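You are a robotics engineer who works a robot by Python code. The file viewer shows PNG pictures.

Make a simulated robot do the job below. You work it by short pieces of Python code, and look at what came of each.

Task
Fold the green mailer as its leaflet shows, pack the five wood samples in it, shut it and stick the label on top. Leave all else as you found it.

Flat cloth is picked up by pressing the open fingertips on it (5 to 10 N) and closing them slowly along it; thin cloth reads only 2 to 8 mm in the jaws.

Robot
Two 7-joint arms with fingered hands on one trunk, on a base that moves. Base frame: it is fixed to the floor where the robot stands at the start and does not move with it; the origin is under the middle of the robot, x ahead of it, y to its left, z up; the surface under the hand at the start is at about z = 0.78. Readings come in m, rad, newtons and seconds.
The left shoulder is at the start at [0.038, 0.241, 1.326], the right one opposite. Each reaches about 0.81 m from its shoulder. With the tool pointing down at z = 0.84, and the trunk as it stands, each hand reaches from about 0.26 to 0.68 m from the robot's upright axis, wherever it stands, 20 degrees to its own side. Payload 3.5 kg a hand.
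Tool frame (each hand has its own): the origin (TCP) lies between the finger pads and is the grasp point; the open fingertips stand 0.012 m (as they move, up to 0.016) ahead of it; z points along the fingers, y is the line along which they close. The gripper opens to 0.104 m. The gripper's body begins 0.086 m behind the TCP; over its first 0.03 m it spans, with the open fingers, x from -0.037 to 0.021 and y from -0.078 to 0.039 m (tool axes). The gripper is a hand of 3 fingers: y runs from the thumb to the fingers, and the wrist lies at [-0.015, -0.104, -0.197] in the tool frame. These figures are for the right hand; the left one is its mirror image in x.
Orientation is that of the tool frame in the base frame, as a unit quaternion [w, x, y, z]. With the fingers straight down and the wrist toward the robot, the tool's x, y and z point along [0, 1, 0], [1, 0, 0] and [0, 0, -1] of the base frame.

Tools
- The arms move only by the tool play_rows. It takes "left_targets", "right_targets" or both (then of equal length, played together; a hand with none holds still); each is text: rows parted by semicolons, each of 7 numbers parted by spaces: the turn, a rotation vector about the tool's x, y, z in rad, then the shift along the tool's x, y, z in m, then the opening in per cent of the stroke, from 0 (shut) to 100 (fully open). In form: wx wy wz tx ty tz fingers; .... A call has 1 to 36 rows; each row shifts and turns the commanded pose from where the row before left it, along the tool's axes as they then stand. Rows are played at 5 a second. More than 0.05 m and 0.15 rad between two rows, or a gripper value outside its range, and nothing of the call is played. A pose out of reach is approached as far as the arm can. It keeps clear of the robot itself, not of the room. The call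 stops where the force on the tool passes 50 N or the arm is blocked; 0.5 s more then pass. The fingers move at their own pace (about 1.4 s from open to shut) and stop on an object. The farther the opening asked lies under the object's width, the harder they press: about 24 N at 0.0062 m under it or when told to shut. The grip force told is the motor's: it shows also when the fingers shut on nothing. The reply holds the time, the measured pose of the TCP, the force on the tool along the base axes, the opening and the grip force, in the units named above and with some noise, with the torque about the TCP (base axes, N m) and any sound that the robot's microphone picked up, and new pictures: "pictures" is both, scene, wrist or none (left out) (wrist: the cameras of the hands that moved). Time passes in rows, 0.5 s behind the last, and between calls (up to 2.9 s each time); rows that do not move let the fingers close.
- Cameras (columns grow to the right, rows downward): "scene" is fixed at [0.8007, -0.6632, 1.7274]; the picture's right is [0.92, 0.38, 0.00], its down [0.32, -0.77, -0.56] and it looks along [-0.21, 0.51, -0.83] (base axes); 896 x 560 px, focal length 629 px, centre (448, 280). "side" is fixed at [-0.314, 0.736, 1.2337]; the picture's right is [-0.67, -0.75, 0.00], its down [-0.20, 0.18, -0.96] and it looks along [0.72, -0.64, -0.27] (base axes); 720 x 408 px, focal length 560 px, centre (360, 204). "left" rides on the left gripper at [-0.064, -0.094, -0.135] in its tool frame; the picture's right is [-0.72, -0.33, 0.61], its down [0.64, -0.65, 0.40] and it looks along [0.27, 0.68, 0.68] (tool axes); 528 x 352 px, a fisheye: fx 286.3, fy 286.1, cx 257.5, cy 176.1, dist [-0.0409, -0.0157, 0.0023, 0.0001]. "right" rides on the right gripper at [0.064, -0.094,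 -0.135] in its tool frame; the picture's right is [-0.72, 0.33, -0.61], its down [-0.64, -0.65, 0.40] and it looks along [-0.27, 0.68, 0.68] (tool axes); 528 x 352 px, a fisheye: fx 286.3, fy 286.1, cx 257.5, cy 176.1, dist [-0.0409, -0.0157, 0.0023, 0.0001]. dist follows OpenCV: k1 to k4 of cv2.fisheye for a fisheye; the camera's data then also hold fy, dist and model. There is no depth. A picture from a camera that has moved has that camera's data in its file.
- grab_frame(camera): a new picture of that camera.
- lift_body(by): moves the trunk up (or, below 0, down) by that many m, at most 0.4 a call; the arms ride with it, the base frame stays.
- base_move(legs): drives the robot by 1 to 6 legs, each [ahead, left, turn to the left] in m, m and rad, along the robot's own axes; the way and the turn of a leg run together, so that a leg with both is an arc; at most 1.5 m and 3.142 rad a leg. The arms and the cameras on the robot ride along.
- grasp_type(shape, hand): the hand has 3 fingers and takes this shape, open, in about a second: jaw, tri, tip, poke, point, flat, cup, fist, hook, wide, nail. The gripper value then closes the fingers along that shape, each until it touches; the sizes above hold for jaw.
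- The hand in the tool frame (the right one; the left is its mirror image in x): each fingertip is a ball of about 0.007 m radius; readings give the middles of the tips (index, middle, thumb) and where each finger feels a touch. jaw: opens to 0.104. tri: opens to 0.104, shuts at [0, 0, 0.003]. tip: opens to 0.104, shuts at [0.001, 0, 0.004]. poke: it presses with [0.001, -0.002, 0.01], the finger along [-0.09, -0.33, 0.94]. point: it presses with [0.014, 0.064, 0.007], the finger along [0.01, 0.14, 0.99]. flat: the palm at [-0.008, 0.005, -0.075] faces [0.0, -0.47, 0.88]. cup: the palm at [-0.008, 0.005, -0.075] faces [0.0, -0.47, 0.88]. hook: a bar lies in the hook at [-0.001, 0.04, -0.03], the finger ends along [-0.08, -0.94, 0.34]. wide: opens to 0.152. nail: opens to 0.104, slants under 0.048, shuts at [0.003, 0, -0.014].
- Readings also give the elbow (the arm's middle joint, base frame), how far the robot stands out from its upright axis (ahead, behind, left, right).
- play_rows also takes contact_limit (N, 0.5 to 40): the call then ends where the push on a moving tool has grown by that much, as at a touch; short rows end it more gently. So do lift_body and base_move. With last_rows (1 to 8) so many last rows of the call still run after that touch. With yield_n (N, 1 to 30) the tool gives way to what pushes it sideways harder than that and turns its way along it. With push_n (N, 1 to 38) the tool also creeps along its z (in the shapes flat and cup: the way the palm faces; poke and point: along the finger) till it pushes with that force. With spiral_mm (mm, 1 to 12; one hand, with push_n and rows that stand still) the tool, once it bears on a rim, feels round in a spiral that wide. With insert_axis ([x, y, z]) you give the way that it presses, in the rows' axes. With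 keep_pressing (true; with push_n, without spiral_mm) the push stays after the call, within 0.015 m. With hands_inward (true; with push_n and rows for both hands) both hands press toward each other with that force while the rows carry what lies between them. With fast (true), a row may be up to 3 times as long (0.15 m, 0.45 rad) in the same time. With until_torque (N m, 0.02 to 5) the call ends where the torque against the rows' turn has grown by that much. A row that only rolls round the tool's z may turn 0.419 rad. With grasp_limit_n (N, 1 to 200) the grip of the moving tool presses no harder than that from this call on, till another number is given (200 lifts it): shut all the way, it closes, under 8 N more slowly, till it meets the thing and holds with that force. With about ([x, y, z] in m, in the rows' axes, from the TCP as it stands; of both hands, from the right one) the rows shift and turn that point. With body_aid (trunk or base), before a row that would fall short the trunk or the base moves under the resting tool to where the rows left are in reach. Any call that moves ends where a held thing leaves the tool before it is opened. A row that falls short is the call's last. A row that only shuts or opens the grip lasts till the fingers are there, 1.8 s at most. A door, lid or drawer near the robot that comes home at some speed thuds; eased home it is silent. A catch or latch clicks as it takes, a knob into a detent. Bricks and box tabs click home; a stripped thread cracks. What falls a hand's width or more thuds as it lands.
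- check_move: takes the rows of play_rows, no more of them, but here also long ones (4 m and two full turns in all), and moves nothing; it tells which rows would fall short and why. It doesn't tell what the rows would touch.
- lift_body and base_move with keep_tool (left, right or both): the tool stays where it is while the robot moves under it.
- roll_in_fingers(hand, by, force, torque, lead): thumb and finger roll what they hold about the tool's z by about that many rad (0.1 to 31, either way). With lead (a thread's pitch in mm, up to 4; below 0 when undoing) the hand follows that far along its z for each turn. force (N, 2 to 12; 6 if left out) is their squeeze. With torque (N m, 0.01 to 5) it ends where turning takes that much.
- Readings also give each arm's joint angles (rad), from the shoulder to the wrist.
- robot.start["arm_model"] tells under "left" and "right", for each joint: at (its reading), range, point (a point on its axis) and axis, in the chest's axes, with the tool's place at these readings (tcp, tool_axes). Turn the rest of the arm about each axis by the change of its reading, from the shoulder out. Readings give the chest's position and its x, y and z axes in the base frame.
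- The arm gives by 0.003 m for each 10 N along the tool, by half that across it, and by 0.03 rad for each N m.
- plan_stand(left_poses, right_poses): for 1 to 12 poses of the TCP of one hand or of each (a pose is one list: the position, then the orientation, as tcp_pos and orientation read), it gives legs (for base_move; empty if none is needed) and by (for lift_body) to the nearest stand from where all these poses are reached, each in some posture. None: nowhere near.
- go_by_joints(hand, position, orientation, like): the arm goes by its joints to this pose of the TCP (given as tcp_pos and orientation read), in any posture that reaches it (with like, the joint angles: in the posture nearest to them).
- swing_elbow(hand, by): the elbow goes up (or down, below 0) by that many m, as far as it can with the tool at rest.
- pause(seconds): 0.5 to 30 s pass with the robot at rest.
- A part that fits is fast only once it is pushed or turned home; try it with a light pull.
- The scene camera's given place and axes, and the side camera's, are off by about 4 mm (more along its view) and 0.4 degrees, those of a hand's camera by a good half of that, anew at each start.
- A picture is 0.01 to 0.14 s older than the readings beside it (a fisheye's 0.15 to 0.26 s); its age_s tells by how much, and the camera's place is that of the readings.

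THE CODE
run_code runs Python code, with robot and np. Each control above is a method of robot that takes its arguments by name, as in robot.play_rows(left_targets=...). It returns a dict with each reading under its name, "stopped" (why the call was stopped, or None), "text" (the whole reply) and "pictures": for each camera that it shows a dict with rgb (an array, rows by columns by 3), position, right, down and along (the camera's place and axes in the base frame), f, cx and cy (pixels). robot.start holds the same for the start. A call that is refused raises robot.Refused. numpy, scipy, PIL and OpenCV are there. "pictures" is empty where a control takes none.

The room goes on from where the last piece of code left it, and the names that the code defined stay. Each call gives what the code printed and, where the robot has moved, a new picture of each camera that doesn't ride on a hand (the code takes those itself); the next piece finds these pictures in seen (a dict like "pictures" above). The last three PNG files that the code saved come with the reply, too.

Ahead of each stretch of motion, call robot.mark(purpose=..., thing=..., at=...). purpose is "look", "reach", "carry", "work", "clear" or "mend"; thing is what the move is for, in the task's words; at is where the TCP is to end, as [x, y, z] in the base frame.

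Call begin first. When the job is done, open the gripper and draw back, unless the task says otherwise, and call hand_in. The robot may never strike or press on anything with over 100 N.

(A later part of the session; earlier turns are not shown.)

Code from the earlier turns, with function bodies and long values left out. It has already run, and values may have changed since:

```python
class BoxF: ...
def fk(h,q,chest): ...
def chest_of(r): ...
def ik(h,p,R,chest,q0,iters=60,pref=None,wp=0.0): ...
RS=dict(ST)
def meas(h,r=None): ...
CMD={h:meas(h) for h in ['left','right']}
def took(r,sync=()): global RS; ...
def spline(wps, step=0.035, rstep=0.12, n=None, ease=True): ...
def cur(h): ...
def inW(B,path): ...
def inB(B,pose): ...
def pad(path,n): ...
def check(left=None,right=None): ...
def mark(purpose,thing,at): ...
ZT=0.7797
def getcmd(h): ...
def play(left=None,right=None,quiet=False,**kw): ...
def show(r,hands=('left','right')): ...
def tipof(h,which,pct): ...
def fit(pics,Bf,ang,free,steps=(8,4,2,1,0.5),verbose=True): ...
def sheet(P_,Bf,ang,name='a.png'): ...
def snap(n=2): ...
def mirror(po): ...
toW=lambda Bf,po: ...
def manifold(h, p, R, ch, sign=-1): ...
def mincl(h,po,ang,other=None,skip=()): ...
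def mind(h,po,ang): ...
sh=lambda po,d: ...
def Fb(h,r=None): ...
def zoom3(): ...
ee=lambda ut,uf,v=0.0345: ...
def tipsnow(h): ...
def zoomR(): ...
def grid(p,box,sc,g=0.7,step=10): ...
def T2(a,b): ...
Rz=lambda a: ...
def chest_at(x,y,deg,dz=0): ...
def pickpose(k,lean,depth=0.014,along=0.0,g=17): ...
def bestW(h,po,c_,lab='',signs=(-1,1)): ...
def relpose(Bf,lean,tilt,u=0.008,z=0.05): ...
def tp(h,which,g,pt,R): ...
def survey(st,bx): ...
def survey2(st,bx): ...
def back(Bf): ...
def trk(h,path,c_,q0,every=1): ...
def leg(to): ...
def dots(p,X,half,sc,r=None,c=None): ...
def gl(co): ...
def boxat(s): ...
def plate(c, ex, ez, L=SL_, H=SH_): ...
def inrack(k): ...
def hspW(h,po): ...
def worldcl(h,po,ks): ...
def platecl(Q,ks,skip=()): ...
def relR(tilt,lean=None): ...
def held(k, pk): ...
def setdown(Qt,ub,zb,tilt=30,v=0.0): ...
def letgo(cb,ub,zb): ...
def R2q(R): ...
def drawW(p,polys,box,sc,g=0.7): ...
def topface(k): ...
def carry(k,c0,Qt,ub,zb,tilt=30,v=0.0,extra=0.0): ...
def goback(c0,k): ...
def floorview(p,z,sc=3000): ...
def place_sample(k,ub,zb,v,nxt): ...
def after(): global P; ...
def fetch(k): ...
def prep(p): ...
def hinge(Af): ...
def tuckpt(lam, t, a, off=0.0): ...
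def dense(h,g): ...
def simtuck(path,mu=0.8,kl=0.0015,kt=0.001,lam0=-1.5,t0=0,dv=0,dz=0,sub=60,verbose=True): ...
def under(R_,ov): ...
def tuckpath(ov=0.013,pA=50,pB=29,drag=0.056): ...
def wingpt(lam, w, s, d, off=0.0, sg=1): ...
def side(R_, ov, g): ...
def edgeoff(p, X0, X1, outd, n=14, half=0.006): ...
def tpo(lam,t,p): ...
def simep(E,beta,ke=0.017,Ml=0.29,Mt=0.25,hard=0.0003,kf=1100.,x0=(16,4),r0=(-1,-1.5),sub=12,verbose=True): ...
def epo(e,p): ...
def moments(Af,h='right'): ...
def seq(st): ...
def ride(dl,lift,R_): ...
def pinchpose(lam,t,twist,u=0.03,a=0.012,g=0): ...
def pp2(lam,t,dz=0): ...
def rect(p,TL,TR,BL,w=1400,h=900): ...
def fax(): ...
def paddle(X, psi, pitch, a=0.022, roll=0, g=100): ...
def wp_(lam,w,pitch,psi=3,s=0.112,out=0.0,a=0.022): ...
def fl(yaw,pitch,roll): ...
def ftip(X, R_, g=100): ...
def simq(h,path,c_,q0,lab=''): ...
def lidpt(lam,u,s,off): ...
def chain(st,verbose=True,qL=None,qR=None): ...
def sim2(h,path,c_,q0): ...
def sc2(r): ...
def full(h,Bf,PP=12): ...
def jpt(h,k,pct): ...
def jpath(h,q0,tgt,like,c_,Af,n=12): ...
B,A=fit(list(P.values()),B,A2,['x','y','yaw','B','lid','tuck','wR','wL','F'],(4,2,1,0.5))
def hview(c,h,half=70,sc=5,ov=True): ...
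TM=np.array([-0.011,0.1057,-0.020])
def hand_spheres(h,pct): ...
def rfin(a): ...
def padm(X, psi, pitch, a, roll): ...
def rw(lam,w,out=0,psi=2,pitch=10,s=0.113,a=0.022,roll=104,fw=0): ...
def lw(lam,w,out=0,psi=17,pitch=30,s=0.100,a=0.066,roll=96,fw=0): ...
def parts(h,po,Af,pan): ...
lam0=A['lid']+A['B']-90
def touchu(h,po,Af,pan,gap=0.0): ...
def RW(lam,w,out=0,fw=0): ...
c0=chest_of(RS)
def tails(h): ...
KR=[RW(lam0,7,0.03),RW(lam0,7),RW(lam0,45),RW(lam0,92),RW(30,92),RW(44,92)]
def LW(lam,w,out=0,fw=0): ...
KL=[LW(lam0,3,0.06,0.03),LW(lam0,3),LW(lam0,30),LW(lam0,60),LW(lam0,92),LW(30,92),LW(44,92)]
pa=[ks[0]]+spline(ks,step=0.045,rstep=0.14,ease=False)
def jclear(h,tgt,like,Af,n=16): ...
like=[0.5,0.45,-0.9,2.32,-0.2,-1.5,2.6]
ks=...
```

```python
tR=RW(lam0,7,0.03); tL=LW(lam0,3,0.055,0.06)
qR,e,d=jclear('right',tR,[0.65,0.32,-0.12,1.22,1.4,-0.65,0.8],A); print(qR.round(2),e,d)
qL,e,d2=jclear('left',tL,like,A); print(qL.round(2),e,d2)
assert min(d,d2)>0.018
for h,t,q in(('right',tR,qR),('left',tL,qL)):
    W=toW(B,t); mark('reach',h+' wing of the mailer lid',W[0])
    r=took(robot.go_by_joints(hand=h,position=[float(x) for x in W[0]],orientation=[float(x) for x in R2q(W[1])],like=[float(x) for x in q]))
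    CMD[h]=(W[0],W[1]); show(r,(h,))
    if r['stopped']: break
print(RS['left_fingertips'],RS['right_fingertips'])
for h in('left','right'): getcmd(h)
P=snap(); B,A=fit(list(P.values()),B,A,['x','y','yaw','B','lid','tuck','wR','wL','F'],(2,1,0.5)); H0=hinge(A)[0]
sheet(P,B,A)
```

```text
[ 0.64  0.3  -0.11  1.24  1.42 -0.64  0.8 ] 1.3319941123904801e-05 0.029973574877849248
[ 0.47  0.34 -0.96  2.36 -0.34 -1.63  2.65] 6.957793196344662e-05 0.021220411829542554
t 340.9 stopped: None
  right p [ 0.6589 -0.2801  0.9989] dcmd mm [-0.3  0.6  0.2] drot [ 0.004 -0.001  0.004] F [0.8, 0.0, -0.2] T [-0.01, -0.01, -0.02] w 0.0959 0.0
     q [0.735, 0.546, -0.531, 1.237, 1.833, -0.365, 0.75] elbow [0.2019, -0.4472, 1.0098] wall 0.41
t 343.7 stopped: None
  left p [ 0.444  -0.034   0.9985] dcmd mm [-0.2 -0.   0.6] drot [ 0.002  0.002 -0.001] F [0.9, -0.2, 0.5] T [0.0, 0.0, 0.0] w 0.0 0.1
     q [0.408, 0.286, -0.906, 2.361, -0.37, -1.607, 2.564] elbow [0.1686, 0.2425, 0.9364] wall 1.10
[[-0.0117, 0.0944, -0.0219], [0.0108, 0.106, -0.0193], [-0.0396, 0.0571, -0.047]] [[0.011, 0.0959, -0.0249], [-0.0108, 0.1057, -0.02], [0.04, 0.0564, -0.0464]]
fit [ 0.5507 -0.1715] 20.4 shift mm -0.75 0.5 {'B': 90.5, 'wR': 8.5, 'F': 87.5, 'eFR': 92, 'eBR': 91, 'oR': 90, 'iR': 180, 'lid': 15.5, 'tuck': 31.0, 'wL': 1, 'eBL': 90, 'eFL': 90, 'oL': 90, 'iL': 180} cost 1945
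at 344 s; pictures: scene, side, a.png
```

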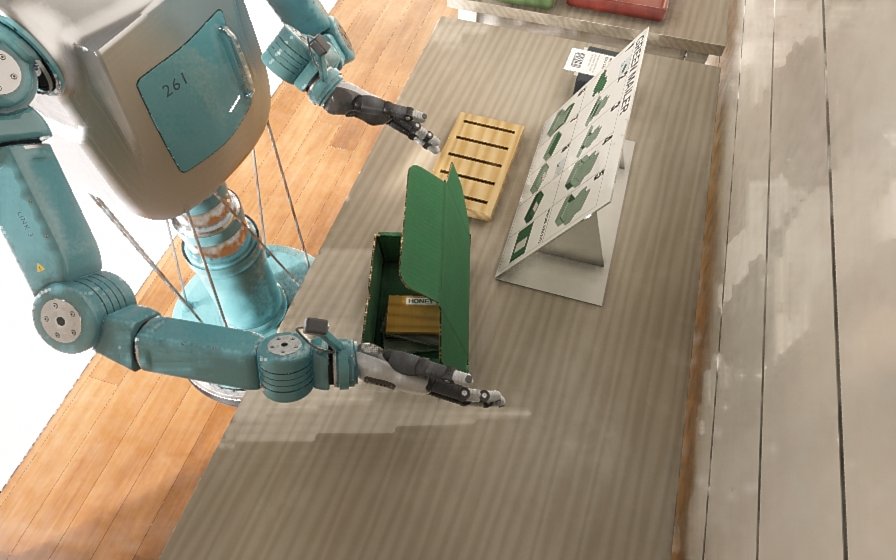

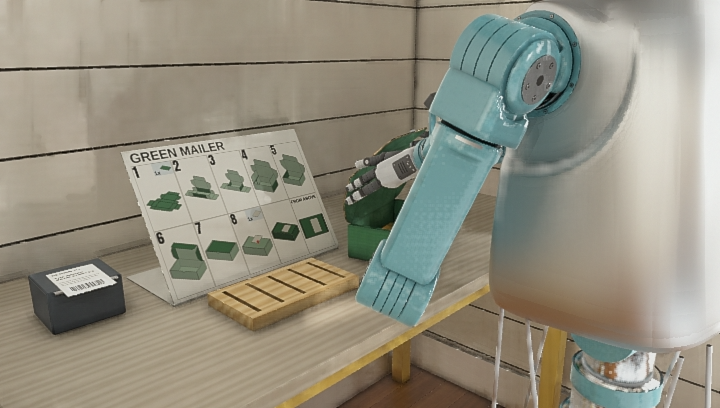

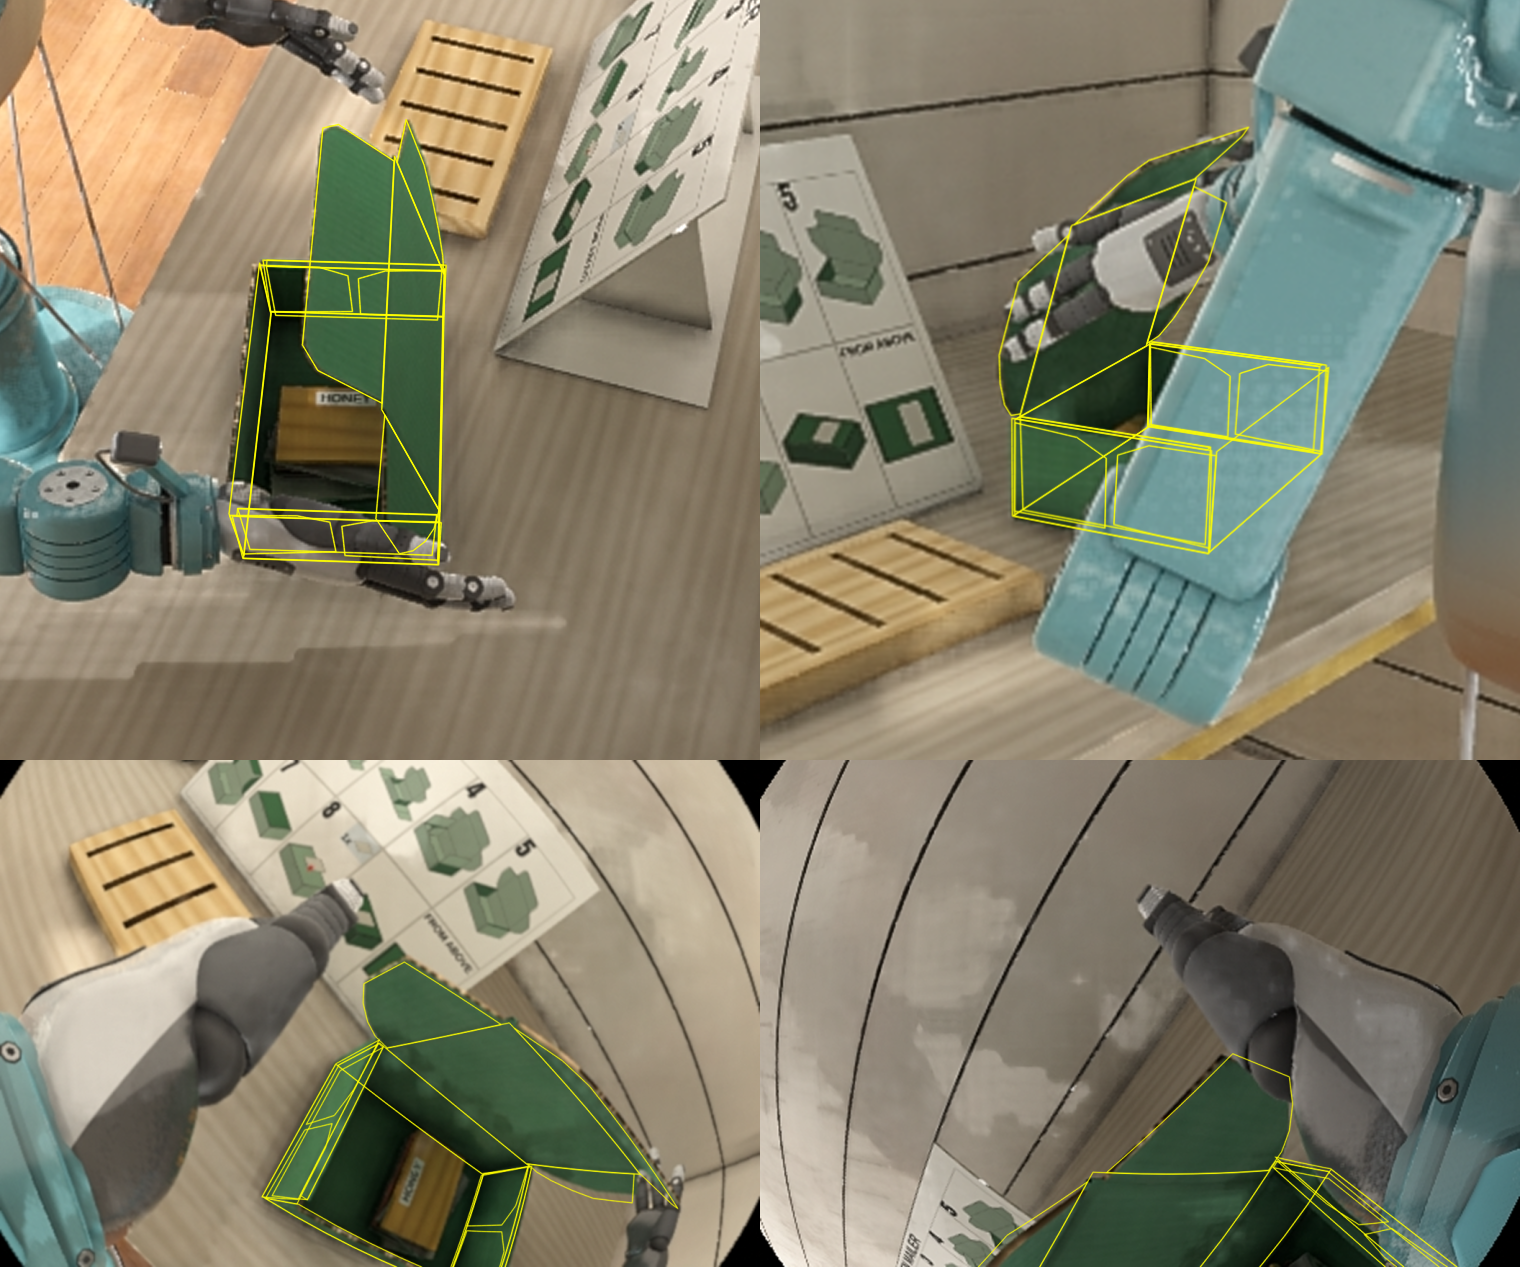

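```python
B=BoxF(0.5506,-0.172,20.55,ZT); A=dict(A,B=89.5,lid=15.5,tuck=39,wR=7,wL=2,F=85); H0=hinge(A)[0]; lam0=15
c0=chest_of(RS)
r0=inB(B,cur('right')); l0=inB(B,cur('left'))
Rk=[r0,RW(lam0,7,0.012),RW(lam0,7,0.001),RW(lam0,16,-0.003)]; Lk=[l0,LW(lam0,2,0.025,0.008),LW(lam0,2,0.001),LW(lam0,9,-0.003)]
pr=spline(Rk[:3],n=8)+spline(Rk[2:],n=3,ease=False); pl=spline(Lk[:3],n=8)+spline(Lk[2:],n=3,ease=False)
for a_,b_ in list(zip(pr,pl))[2:8]: print(mincl('right',a_,A),'|',mincl('left',b_,A))
q1=simq('right',inW(B,pr),c0,RS['right_joint angles']); simq('right',inW(B,spline([pr[-1],RW(lam0,45),RW(lam0,92),RW(30,92),RW(44,92)])),c0,q1)
q1=simq('left',inW(B,pl),c0,RS['left_joint angles']); simq('left',inW(B,spline([pl[-1],LW(lam0,30),LW(lam0,60),LW(lam0,92),LW(30,92),LW(44,92)])),c0,q1)
check(inW(B,pl+spline([pl[-1],LW(lam0,30),LW(lam0,60),LW(lam0,92),LW(30,92),LW(44,92)],n=14)),inW(B,pr+spline([pr[-1],RW(lam0,45),RW(lam0,92),RW(30,92),RW(44,92)],n=14)))
```

```text
mid1-wR 20 th1-tuck 59 th1-lid 70 | idx3-wL 37 th3-lid 103 th2-tuck 106
mid1-wR 16 th1-tuck 56 th1-lid 66 | mid3-wL 31 th3-lid 94 th2-tuck 98
mid1-wR 11 th1-tuck 52 th1-lid 62 | mid3-wL 24 th3-lid 86 th1-tuck 89
mid1-wR 7 th1-tuck 49 th1-lid 59 | mid3-wL 17 th3-lid 77 th1-tuck 79
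mid1-wR 4 th1-tuck 46 th1-lid 56 | mid2-wL 8 th3-lid 69 th1-tuck 69
mid1-wR 1 th1-tuck 44 th1-lid 54 | mid2-wL 1 th3-lid 61 th1-tuck 61
    n 11 err 0.000 marg 0.95 body 0.20 wall 0.39 dq 0.03 |q6| 0.18 [ 0.72  0.63 -0.71  1.4   1.64 -0.18  1.05] elb z 1.02
    n 6 err 0.000 marg 0.79 body 0.16 wall 0.38 dq 0.33 |q6| 0.12 [ 0.3   0.57 -0.47  1.69  1.09 -0.18  1.6 ] elb z 0.96
    n 11 err 0.000 marg 0.17 body 0.02 wall 1.06 dq 0.05 |q6| 1.48 [ 0.56  0.17 -0.86  2.07 -0.29 -1.49  2.56] elb z 0.95
    n 8 err 0.000 marg 0.34 body 0.03 wall 1.05 dq 0.11 |q6| 1.05 [ 0.41  0.39 -1.06  2.13 -0.21 -1.05  2.43] elb z 0.94
every row is in reach
left fingertips at the last pose, as now bent (base frame): [[0.489, -0.071, 0.9], [0.49, -0.064, 0.876], [0.464, -0.068, 0.947]]
right fingertips at the last pose, as now bent (base frame): [[0.616, -0.288, 0.9], [0.619, -0.279, 0.877], [0.583, -0.304, 0.94]]
at 344 s; pictures: scene, side
```

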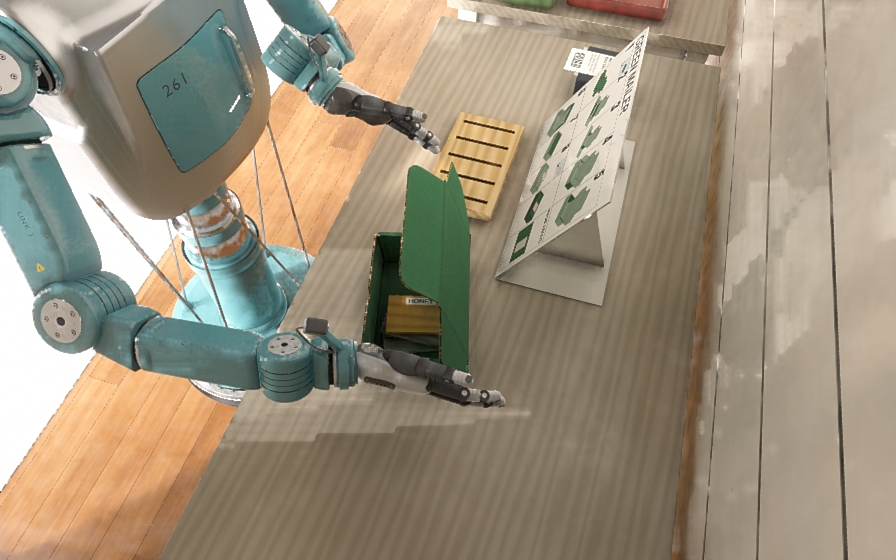

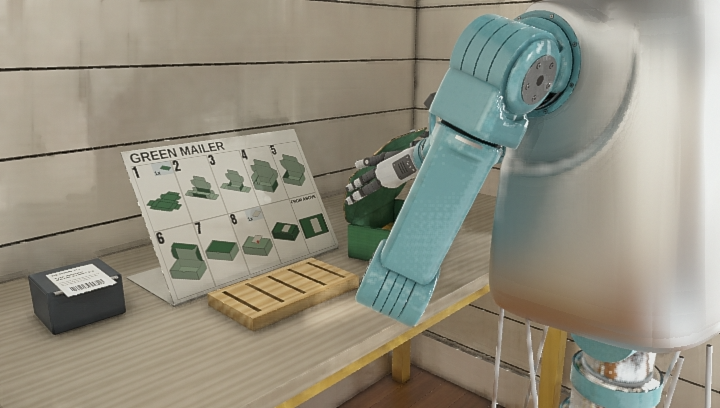

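```python
mark('work','wings of the mailer lid',B.W(pr[-1][0]))
r=play(inW(B,pad(pl,14)),inW(B,pad(pr,14)))
print('F box R',Fb('right'),'L',Fb('left')); print(RS['right_fingertips'],RS['left_fingertips'])
P=snap(); B1,A1=fit(list(P.values()),B,dict(A,wR=14,wL=7),['x','y','yaw','lid','wR','wL'],(4,2,1,0.5))
sheet(P,B1,A1)
```

```text
t 347.0 stopped: None
  left p [ 0.5138 -0.069   0.9937] dcmd mm [-0.5  0.9 -2.2] drot [0.007 0.004 0.007] F [-1.2, 3.0, 0.1] T [0.15, 0.01, 0.11] w 0.0 0.1
     q [0.559, 0.166, -0.86, 2.07, -0.297, -1.499, 2.559] elbow [0.21, 0.209, 0.9516] wall 1.06
  right p [ 0.637  -0.2527  0.996 ] dcmd mm [ 0.4 -1.1  0.3] drot [ 0.002  0.    -0.004] F [0.9, -2.9, -0.9] T [0.01, -0.04, 0.03] w 0.0959 0.1
     q [0.733, 0.649, -0.731, 1.408, 1.653, -0.164, 1.065] elbow [0.1897, -0.4704, 1.0208] wall 0.39
  * left_mean force : [-0.55, 2.34, 0.7]
  * left_touch : [None, [0.0125, 0.0836, -0.0329], None]
     rel [None, array([  1.6, -23. , -12.6]), None]
  * right_mean force : [1.07, -2.43, -0.79]
  * right_touch : [None, [-0.0125, 0.0479, -0.0594], None]
     rel [None, array([ -0.8, -57.4, -41. ]), None]
F box R [ 2.7  0.1 -0.8] L [-2.4  0.3  0.7]
[[0.011, 0.0959, -0.0249], [-0.0117, 0.1053, -0.0184], [0.04, 0.0564, -0.0464]] [[-0.0127, 0.0938, -0.022], [0.0109, 0.1066, -0.0203], [-0.0396, 0.0571, -0.047]]
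fit [ 0.5485 -0.1707] 20.75 shift mm -2.0 -1.5 {'B': 89.5, 'wR': 8.5, 'F': 85, 'eFR': 92, 'eBR': 91, 'oR': 90, 'iR': 180, 'lid': 15.5, 'tuck': 39, 'wL': 6, 'eBL': 90, 'eFL': 90, 'oL': 90, 'iL': 180} cost 2476
at 347 s; pictures: scene, side, a.png
```

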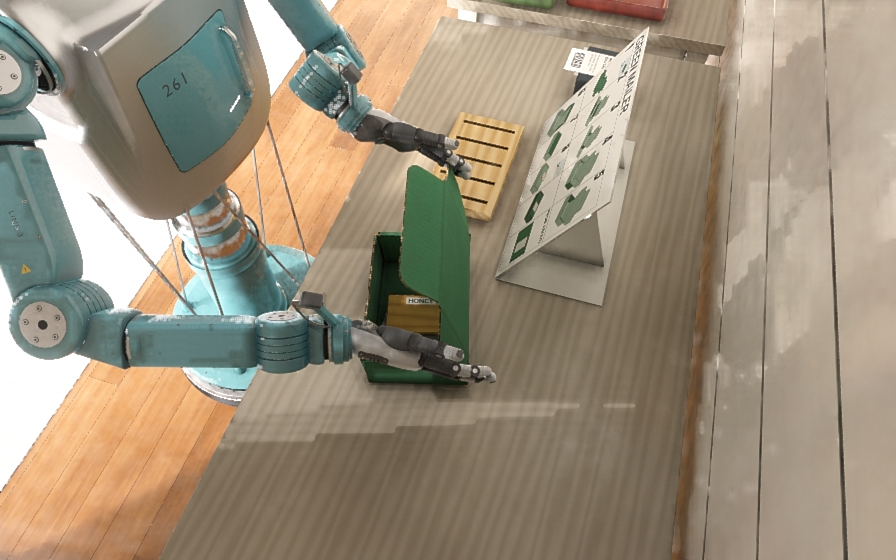

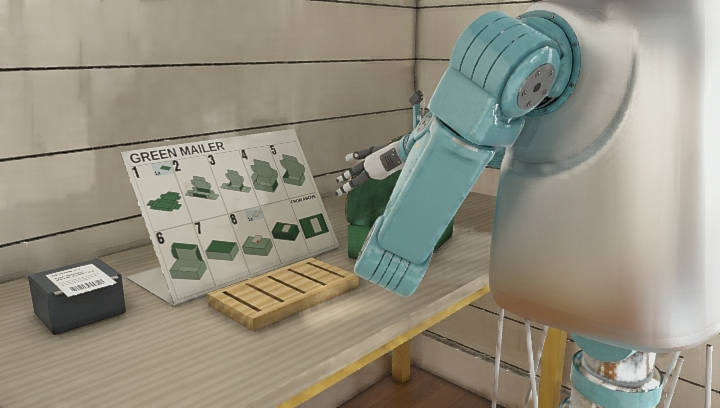

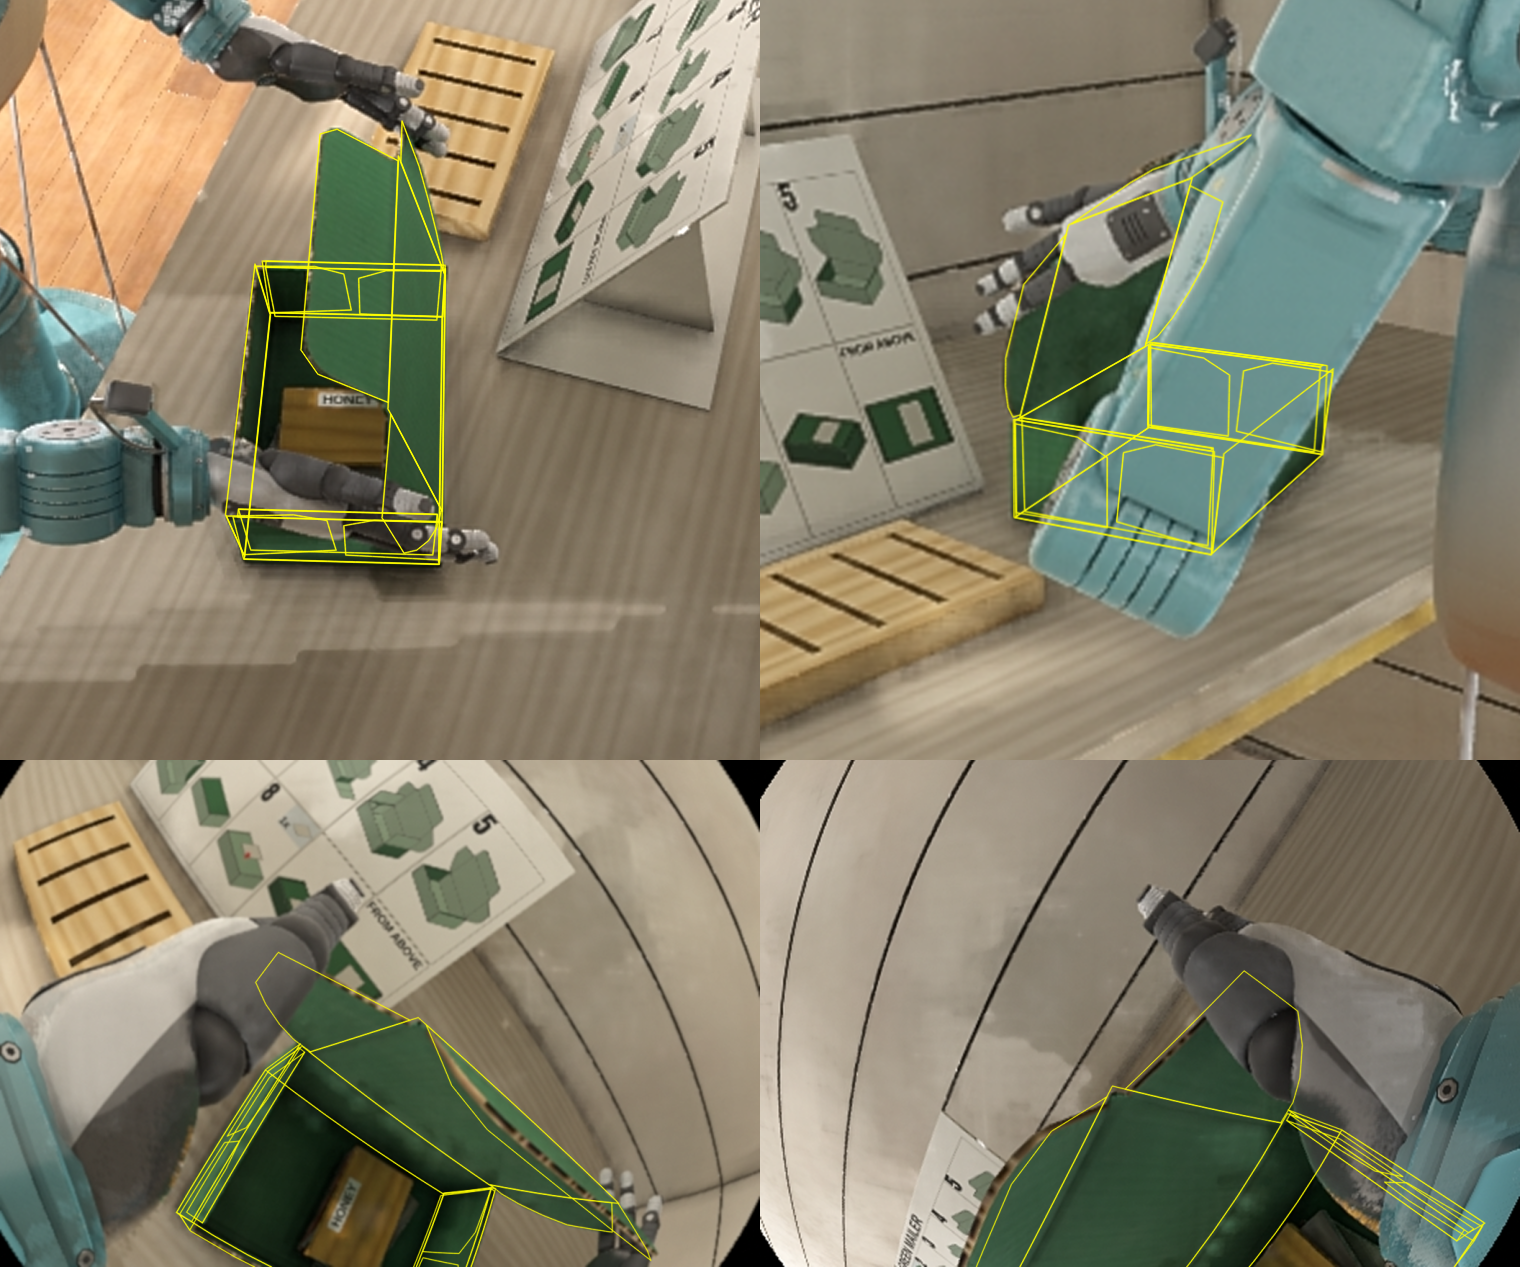

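```python
from scipy.optimize import minimize
def cpt(h):
    p,R_=meas(h); t=[x for x in RS[h+'_touch'] if x is not None]; return [B.B(p+R_@np.array(x)) for x in t]
for h,sg in(('right',1),('left',-1)):
    c=cpt(h)[0]; l=np.radians(lam0); d=c-[sg*0.113,H0[0],H0[1]]; print(h,c,'s %.4f fwd %.4f out %.4f'%(d@[0,-np.sin(l),np.cos(l)],d@[0,-np.cos(l),-np.sin(l)],d[0]*sg))
def squeeze(cmds,k=0.013,wR0=7,wL0=2,c=0.6e-3,Mp=0.33,Mr=0.19,verbose=True):
    a,L,s=0.066,0.113,0.112; kr=k*57.3
    def crease(w,w0,wmax):  # energy of a crease; loading curve: linear, peak, decay to a plateau
        xs=np.linspace(0,1,40); f=lambda x:np.minimum(kr*x,Mr+(Mp-Mr)*np.exp(-np.maximum(0,x-Mp/kr)/0.25)); x=w-w0
        if x>=wmax: return np.trapezoid(f(xs*x),xs*x)
        M0=f(np.array(wmax)); return np.trapezoid(f(xs*wmax),xs*wmax)+M0*(x-wmax)+0.5*kr*(x-wmax)**2
    z=np.array([0,0,0,0,np.radians(wR0),np.radians(wL0)]); mx=[0,0]; fp=np.array([[u,v] for u in(-0.08,0.1) for v in(-0.06,0.06)])
    def tp_(z):
        Rm=np.array([[np.cos(z[2]),-np.sin(z[2])],[np.sin(z[2]),np.cos(z[2])]])
        return [z[:2]+Rm@[sg*(L+a*np.cos(w)),0.05-s*z[3]-a*np.sin(w)] for sg,w in((1,z[4]),(-1,z[5]))]
    for i,(wr,dr,wl,dl) in enumerate(cmds):
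        T=[np.array([sg*(L+a*np.cos(np.radians(w))-d),0.05-a*np.sin(np.radians(w))]) for sg,w,d in((1,wr,dr),(-1,wl,dl))]; z0=z.copy()
        def E(y):
            z=z0+y*[1e-3,1e-3,1e-2,1e-2,1e-2,1e-2]; t=tp_(z); dz=z-z0; mv=dz[:2]+dz[2]*fp[:,::-1]*[-1,1]
            return 1e3*(sum(((t[j]-T[j])**2).sum() for j in(0,1))/(2*c)+0.5*0.52*z[3]**2+crease(z[4],np.radians(wR0),mx[0])+crease(z[5],np.radians(wL0),mx[1])+0.31*np.sqrt((mv**2).sum(1)+1e-9).sum())
        y=minimize(E,np.zeros(6),method='BFGS').x; z=z0+y*[1e-3,1e-3,1e-2,1e-2,1e-2,1e-2]; mx=[max(mx[0],z[4]-np.radians(wR0)),max(mx[1],z[5]-np.radians(wL0))]
        if verbose and (i%3==2): print('cmd R %.0f L %.0f  ->  wR %.0f wL %.0f lid %+.0f box x %.0f y %.0f yaw %.1f  FR'%(wr,wl,np.degrees(z[4]),np.degrees(z[5]),np.degrees(z[3]),z[0]*1e3,z[1]*1e3,np.degrees(z[2])),((tp_(z)[0]-T[0])/c).round(1))
def sched(K,n=36):
    K=np.array(K,float); t=np.linspace(K[0,0],K[-1,0],n); return np.stack([t]+[np.interp(t,K[:,0],K[:,j]) for j in(1,2,3)],1)*[1,1e-3,1,1e-3]
for K in ([(9,1.5,4,1.5),(18,4,6,4),(35,6,8,6),(55,2.5,6,2.5),(90,1.5,6,1.5)],[(9,1.5,4,1.5),(18,3,4,3),(35,4,4,4),(55,2.5,4,2.5),(90,1.5,4,1.5)]):
    print(K); squeeze(sched(K))
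```

```text
right [0.1753 0.04   0.1846] s 0.1145 fwd 0.0104 out 0.0623
left [-0.1795  0.0452  0.1763] s 0.1052 fwd 0.0075 out 0.0665
[(9, 1.5, 4, 1.5), (18, 4, 6, 4), (35, 6, 8, 6), (55, 2.5, 6, 2.5), (90, 1.5, 6, 1.5)]
cmd R 14 L 5  ->  wR 13 wL 4 lid +1 box x -0 y -0 yaw -0.0  FR [ 5.1 -0. ]
cmd R 21 L 6  ->  wR 20 wL 6 lid +0 box x -0 y 0 yaw -0.0  FR [ 7.5 -0. ]
cmd R 28 L 7  ->  wR 27 wL 9 lid -0 box x -1 y 0 yaw -0.5  FR [ 8.8 -0.2]
cmd R 34 L 8  ->  wR 33 wL 13 lid -1 box x -1 y 1 yaw -1.3  FR [ 9.5 -0.4]
cmd R 41 L 7  ->  wR 41 wL 13 lid -1 box x -1 y 1 yaw -1.3  FR [ 7.  -0.8]
cmd R 48 L 7  ->  wR 47 wL 11 lid -1 box x -1 y 1 yaw -1.3  FR [ 5.7 -1. ]
cmd R 55 L 6  ->  wR 53 wL 10 lid -0 box x -2 y 1 yaw -1.2  FR [ 4.9 -1. ]
cmd R 62 L 6  ->  wR 60 wL 10 lid -0 box x -2 y 1 yaw -1.2  FR [ 4.1 -1. ]
cmd R 69 L 6  ->  wR 67 wL 10 lid -0 box x -2 y 1 yaw -1.1  FR [ 3.7 -1. ]
cmd R 76 L 6  ->  wR 74 wL 10 lid -0 box x -2 y 1 yaw -1.1  FR [ 3.3 -1. ]
cmd R 83 L 6  ->  wR 81 wL 9 lid -0 box x -2 y 1 yaw -1.0  FR [ 3.1 -1. ]
cmd R 90 L 6  ->  wR 88 wL 9 lid -0 box x -1 y 1 yaw -0.9  FR [ 3. -1.]
[(9, 1.5, 4, 1.5), (18, 3, 4, 3), (35, 4, 4, 4), (55, 2.5, 4, 2.5), (90, 1.5, 4, 1.5)]
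cmd R 14 L 4  ->  wR 12 wL 3 lid +1 box x -0 y -0 yaw -0.0  FR [4.4 0.1]
cmd R 21 L 4  ->  wR 18 wL 4 lid +1 box x -1 y -0 yaw -0.4  FR [6.5 0.1]
cmd R 28 L 4  ->  wR 22 wL 6 lid +1 box x -2 y -0 yaw -1.4  FR [ 7.9 -0.2]
cmd R 34 L 4  ->  wR 27 wL 10 lid +0 box x -3 y -0 yaw -2.3  FR [ 8.9 -0.5]
cmd R 41 L 4  ->  wR 31 wL 13 lid +0 box x -5 y 0 yaw -3.4  FR [ 9.5 -0.8]
cmd R 48 L 4  ->  wR 39 wL 15 lid -1 box x -6 y 0 yaw -3.6  FR [ 7.4 -1.2]
cmd R 55 L 4  ->  wR 48 wL 15 lid -1 box x -6 y 0 yaw -3.3  FR [ 5.8 -1.4]
cmd R 62 L 4  ->  wR 58 wL 12 lid -1 box x -4 y 0 yaw -2.3  FR [ 4.4 -1.2]
cmd R 69 L 4  ->  wR 66 wL 11 lid -1 box x -3 y 1 yaw -1.9  FR [ 3.7 -1.1]
cmd R 76 L 4  ->  wR 73 wL 10 lid -1 box x -3 y 1 yaw -1.8  FR [ 3.3 -1.1]
cmd R 83 L 4  ->  wR 80 wL 10 lid -1 box x -3 y 1 yaw -1.6  FR [ 3.1 -1.1]
cmd R 90 L 4  ->  wR 87 wL 10 lid -1 box x -3 y 1 yaw -1.5  FR [ 3.  -1.1]
at 347 s; pictures: none, as the robot has not moved
```

```python
RB=inB(B,cur('right')); LB=inB(B,cur('left'))
def arc(w,w0,sg): return wingpt(lam0,w,0,0.066,0,sg)-wingpt(lam0,w0,0,0.066,0,sg)
def Rc(w,d): return sh(RB,arc(w,9,1)+[-d*1e-3,0,0])
def Lc(w,d): return sh(LB,arc(w,6.5,-1)+[d*1e-3,0,0])
K=np.array([(9,0,6.5,0),(18,3,7,3),(35,5.5,9,5.5),(52,2,8,2.5)])
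ws=[12,16,21,27,33,39,45,52]
pr=[Rc(w,np.interp(w,K[:,0],K[:,1])) for w in ws]; pl=[Lc(np.interp(w,K[:,0],K[:,2]),np.interp(w,K[:,0],K[:,3])) for w in ws]
mark('work','right wing of the mailer lid',B.W(pr[-1][0]))
r=play(inW(B,pad(pl,10)),inW(B,pad(pr,10)))
print('F box R',Fb('right'),'L',Fb('left')); print(RS['right_fingertips'],RS['left_fingertips'])
def wstate():
    for h,sg in(('right',1),('left',-1)):
        for c in (cpt(h) if h+'_touch' in RS else []):
            l=np.radians(lam0); d=c-[sg*0.113,H0[0],H0[1]]; print(h,c,'s %.4f fwd %.4f out %.4f'%(d@[0,-np.sin(l),np.cos(l)],d@[0,-np.cos(l),-np.sin(l)],d[0]*sg))
wstate()
P=snap(); B1,A1=fit(list(P.values()),B,dict(A,wR=48,wL=10),['x','y','yaw','lid','wR','wL'],(8,4,2,1,0.5))
sheet(P,B1,A1)
```

```text
t 349.6 stopped: None
  left p [ 0.5138 -0.072   0.9946] dcmd mm [ 0.1  1.  -0.8] drot [0.007 0.002 0.005] F [-0.1, 2.2, 0.3] T [0.11, 0.05, 0.06] w 0.0 0.1
     q [0.56, 0.157, -0.862, 2.065, -0.304, -1.501, 2.557] elbow [0.2119, 0.2052, 0.9518] wall 1.06
  right p [ 0.5903 -0.2422  0.9854] dcmd mm [ 0.7 -1.3  0.5] drot [-0.004 -0.003 -0.006] F [-0.2, -2.0, 0.6] T [-0.12, -0.04, -0.02] w 0.0959 0.1
     q [0.518, 0.653, -0.572, 1.62, 1.159, -0.199, 1.461] elbow [0.1499, -0.47, 0.995] wall 0.39
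  * left_mean force : [-0.81, 3.35, -0.12]
  * left_touch : [None, [0.0127, 0.0824, -0.0326], None]
     rel [None, array([  1.4, -21.9, -15.8]), None]
  * right_mean force : [-0.08, -2.82, 0.77]
  * right_touch : [None, [-0.0119, 0.0496, -0.0578], None]
     rel [None, array([ -1. , -55.4, -39.3]), None]
F box R [ 2.6 -1.1  0.8] L [-3.4  0.4 -0.1]
[[0.011, 0.0959, -0.0249], [-0.0109, 0.105, -0.0185], [0.04, 0.0564, -0.0464]] [[-0.0127, 0.0938, -0.022], [0.0113, 0.1043, -0.0168], [-0.0396, 0.0571, -0.047]]
right [0.1495 0.0022 0.1747] s 0.1147 fwd 0.0494 out 0.0365
left [-0.1757  0.0434  0.1775] s 0.1068 fwd 0.0089 out 0.0627
fit [ 0.5514 -0.1755] 20.95 shift mm 3.5 -0.5 {'B': 89.5, 'wR': 61.5, 'F': 85, 'eFR': 92, 'eBR': 91, 'oR': 90, 'iR': 180, 'lid': 12.5, 'tuck': 39, 'wL': 15, 'eBL': 90, 'eFL': 90, 'oL': 90, 'iL': 180} cost 2442
at 350 s; pictures: scene, side, a.png
```

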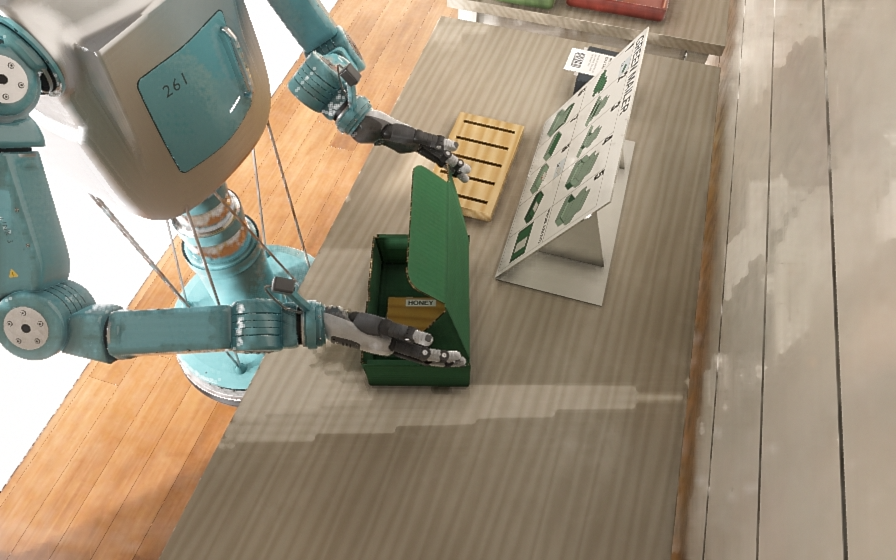

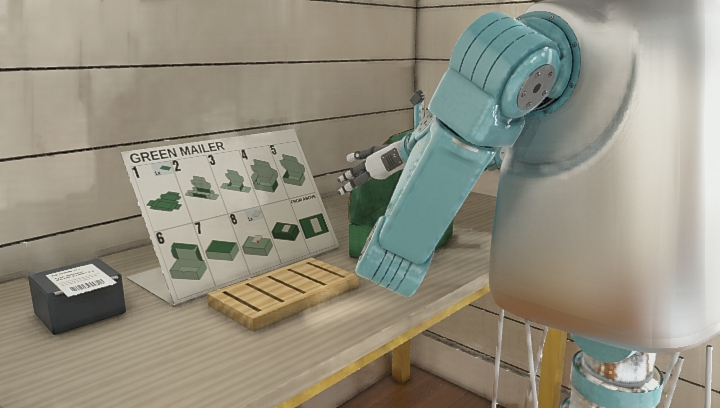

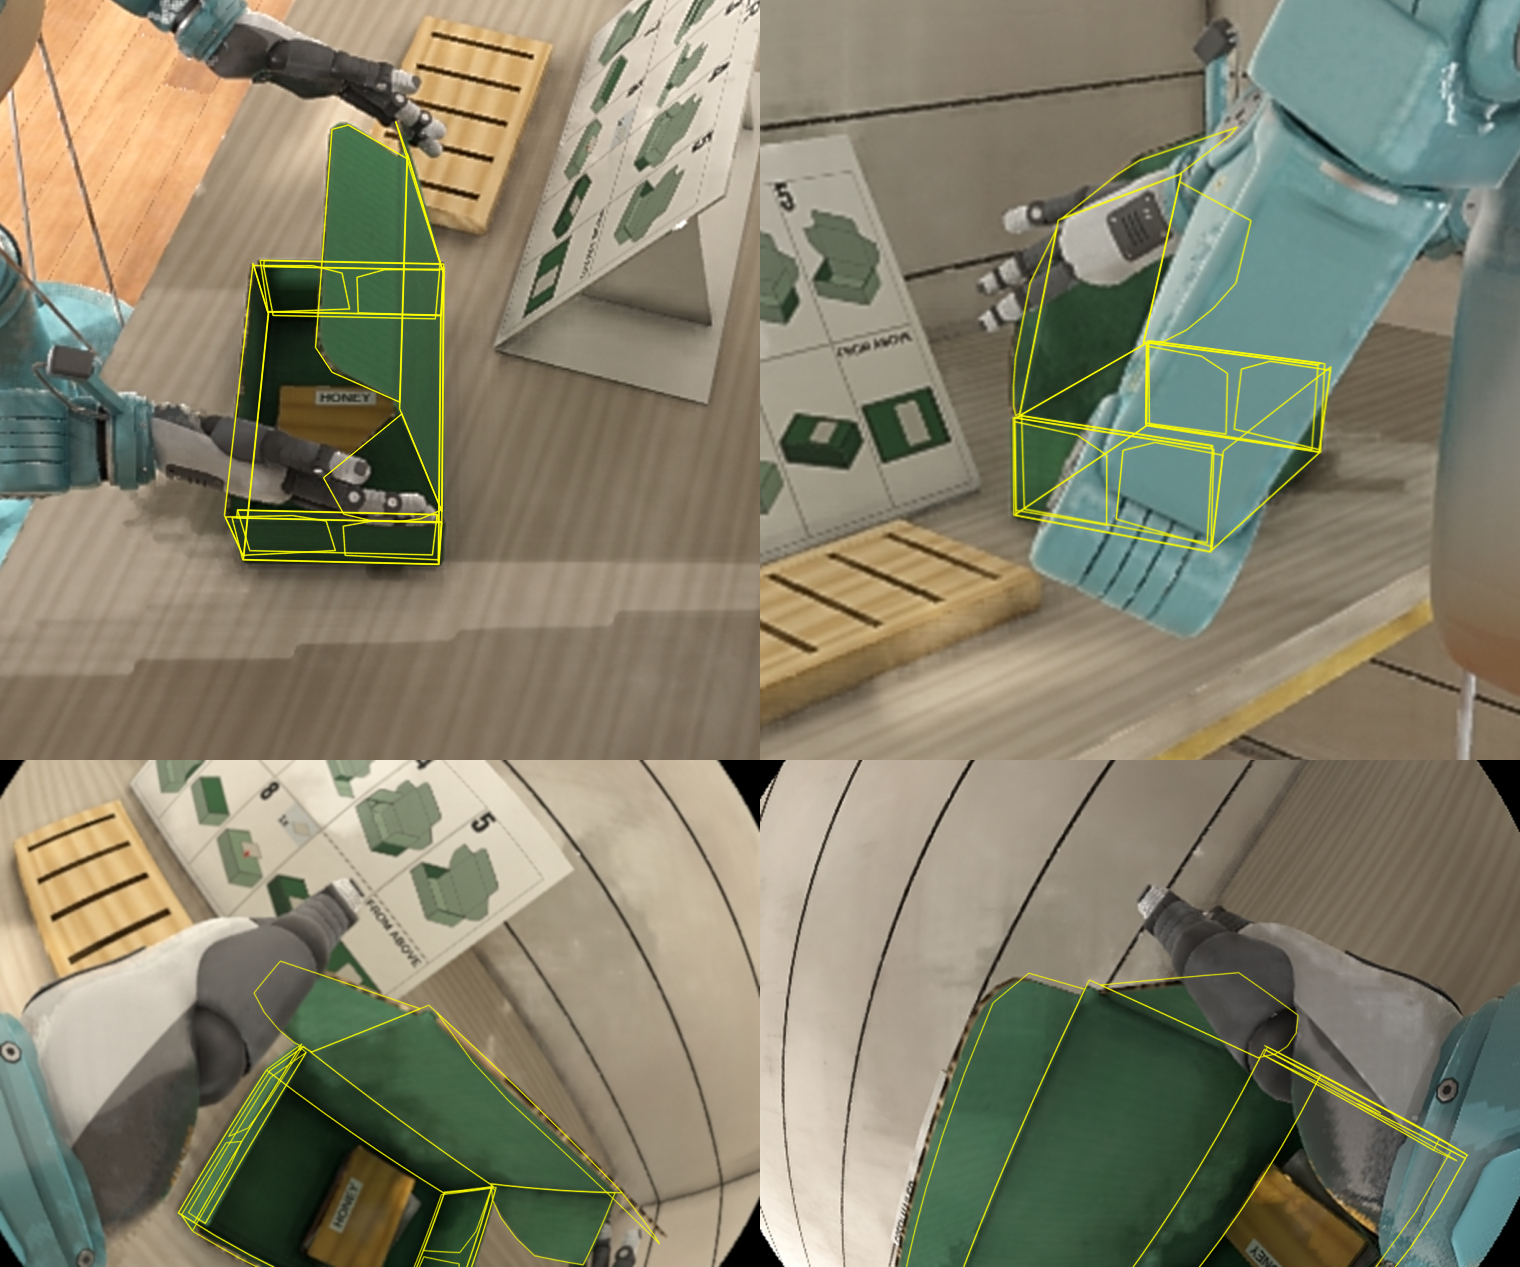

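```python
B=B1; A=dict(A1,wR=61,wL=14)
def LW(lam,w,out=0,fw=0):
    x=max(0,lam-lam0); y=np.clip((w-30)/62,0,1); po=lw(lam,w,pitch=32-0.1*x,roll=96-8*y+0.1*x,s=0.107,a=0.073,psi=17+20*y+0.2*x)
    return sh(touchu('left',po,dict(A,lid=lam+90-A['B'],wL=w),'wL'),[-out,-fw,0])
RB=inB(B,cur('right')); LB=inB(B,cur('left')); offL=LB[0]-LW(12,14)[0]; print('offL',offL, 'offR',RB[0]-RW(12,61)[0])
def Rc(lam,w,d): return sh(RB,wingpt(lam,w,0.115,0.066)-wingpt(12,61,0.115,0.066)+[-d*1e-3,0,0])
def Lc(lam,w,d):
    y=np.clip((w-40)/50,0,1); return sh(LW(lam,w),offL*(1-y)+y*np.array([0.002,offL[1],offL[2]])+[d*1e-3,0,0])
S=[(12.5,66,13,0),(13,74,12,0),(13.5,82,11,0),(14,88,11,0),(14,91,13,1),(14,91,18,3),(14,91,24,4.5),(14,91,31,5),(14,91,38,4.5),(14,91,46,2.5),(14,91,55,1),(14,91,64,0.5),(14,91,73,0),(14,91,82,0),(14,91,88,0),(14,91,91,0)]
pr=[Rc(l,w,d) for l,w,wl,d in S]; pl=[Lc(l,wl,d) for l,w,wl,d in S]
Af=dict(A,lid=14.5,wR=91,wL=91); print(parts('right',pr[-1],Af,'wR'),'|',mincl('right',pr[-1],Af,skip=('wR',)),'||',parts('left',pl[-1],Af,'wL'))
t_=pr[-1][0]+pr[-1][1]@TM-wingpt(14,90,0,0); print('right tip s,d',t_@(wingpt(14,90,1,0)-wingpt(14,90,0,0)),t_@(wingpt(14,90,0,1)-wingpt(14,90,0,0)))
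simq('right',inW(B,pr),c0,RS['right_joint angles']); simq('left',inW(B,pl),c0,RS['left_joint angles'])
check(inW(B,pl),inW(B,pr))
```

```text
offL [0.0017 0.0015 0.0003] offR [-0.0015 -0.0068 -0.0048]
mid1 -1 mid2 -0 mid3 1 idx 1 th 11 palm 18 | mid3-lid 3 th3-tuck 21 mid3-bR 69 || mid1 26 mid2 13 mid3 3 idx -2 th 26 palm 63
right tip s,d 0.08219539458822897 0.004347992842157207
    n 16 err 0.000 marg 0.79 body 0.16 wall 0.39 dq 0.07 |q6| 0.20 [ 0.39  0.54 -0.45  1.72  0.95 -0.29  1.53] elb z 0.97
    n 16 err 0.000 marg 0.37 body 0.04 wall 1.04 dq 0.05 |q6| 1.33 [ 0.57  0.27 -0.99  2.15 -0.09 -1.33  2.36] elb z 0.95
every row is in reach
left fingertips at the last pose, as now bent (base frame): [[0.522, -0.064, 0.956], [0.521, -0.058, 0.931], [0.498, -0.065, 1.003]]
right fingertips at the last pose, as now bent (base frame): [[0.642, -0.276, 0.959], [0.648, -0.271, 0.935], [0.605, -0.286, 0.997]]
at 350 s; pictures: scene, side
```

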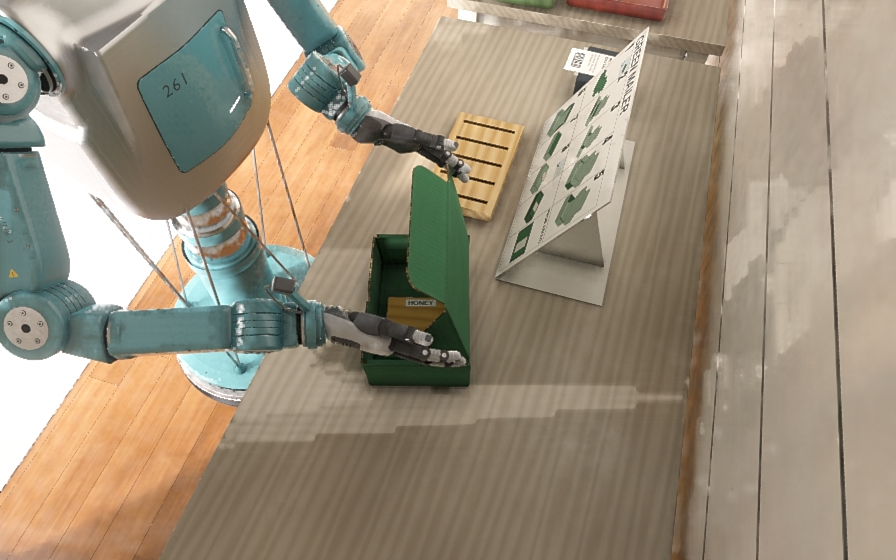

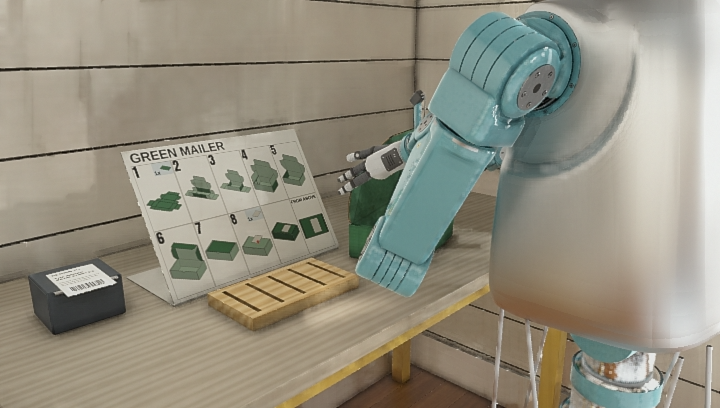

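```python
mark('work','wings of the mailer lid',B.W(pl[-1][0]))
r=play(inW(B,pad(pl,18)),inW(B,pad(pr,18)))
print('F box R',Fb('right'),'L',Fb('left')); print(RS['right_fingertips'],RS['left_fingertips'])
wstate()
P=snap(); B1,A1=fit(list(P.values()),B,dict(A,lid=14.5,wR=90,wL=90),['x','y','yaw','lid','wR','wL'],(8,4,2,1,0.5))
sheet(P,B1,A1)
```

```text
t 353.7 stopped: None
  left p [ 0.4474 -0.1256  0.9721] dcmd mm [-1.6  0.3  0.4] drot [-0.     0.003  0.005] F [-0.6, 1.6, 0.3] T [0.05, -0.01, 0.13] w 0.0 0.3
     q [0.565, 0.269, -0.99, 2.15, -0.093, -1.347, 2.361] elbow [0.2101, 0.2346, 0.953] wall 1.09
  right p [ 0.5669 -0.2152  0.9806] dcmd mm [-0.1 -1.2  0.5] drot [ 0.    -0.002 -0.005] F [0.9, -1.8, 0.4] T [0.01, -0.03, 0.0] w 0.0959 0.0
     q [0.384, 0.536, -0.442, 1.721, 0.944, -0.291, 1.531] elbow [0.1237, -0.442, 0.9657] wall 0.42
  * left_mean force : [-0.4, 2.08, 0.92]
  * left_touch : [None, [0.0112, 0.0541, -0.0563], None]
     rel [None, array([  0.7, -52.1, -36.2]), None]
  * right_mean force : [0.45, -1.76, -0.23]
  * right_touch : [None, [-0.0111, 0.05, -0.0578], None]
     rel [None, array([ -1.1, -55.9, -39. ]), None]
F box R [ 1.8 -0.2 -0.2] L [-2.1  0.4  0.9]
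[[0.011, 0.0959, -0.0249], [-0.01, 0.1059, -0.0188], [0.04, 0.0564, -0.0464]] [[-0.0123, 0.0966, -0.0248], [0.0105, 0.1062, -0.0201], [-0.0396, 0.0571, -0.047]]
right [ 0.1128 -0.01    0.1702] s 0.1135 fwd 0.0624 out -0.0002
left [-0.149  -0.0357  0.1844] s 0.1339 fwd 0.0835 out 0.0360
fit [ 0.544  -0.1954] 31.75 shift mm 16.0 -14.0 {'B': 89.5, 'wR': 100.5, 'F': 85, 'eFR': 92, 'eBR': 91, 'oR': 90, 'iR': 180, 'lid': 14.5, 'tuck': 39, 'wL': 86, 'eBL': 90, 'eFL': 90, 'oL': 90, 'iL': 180} cost 2478
at 354 s; pictures: scene, side, a.png
```

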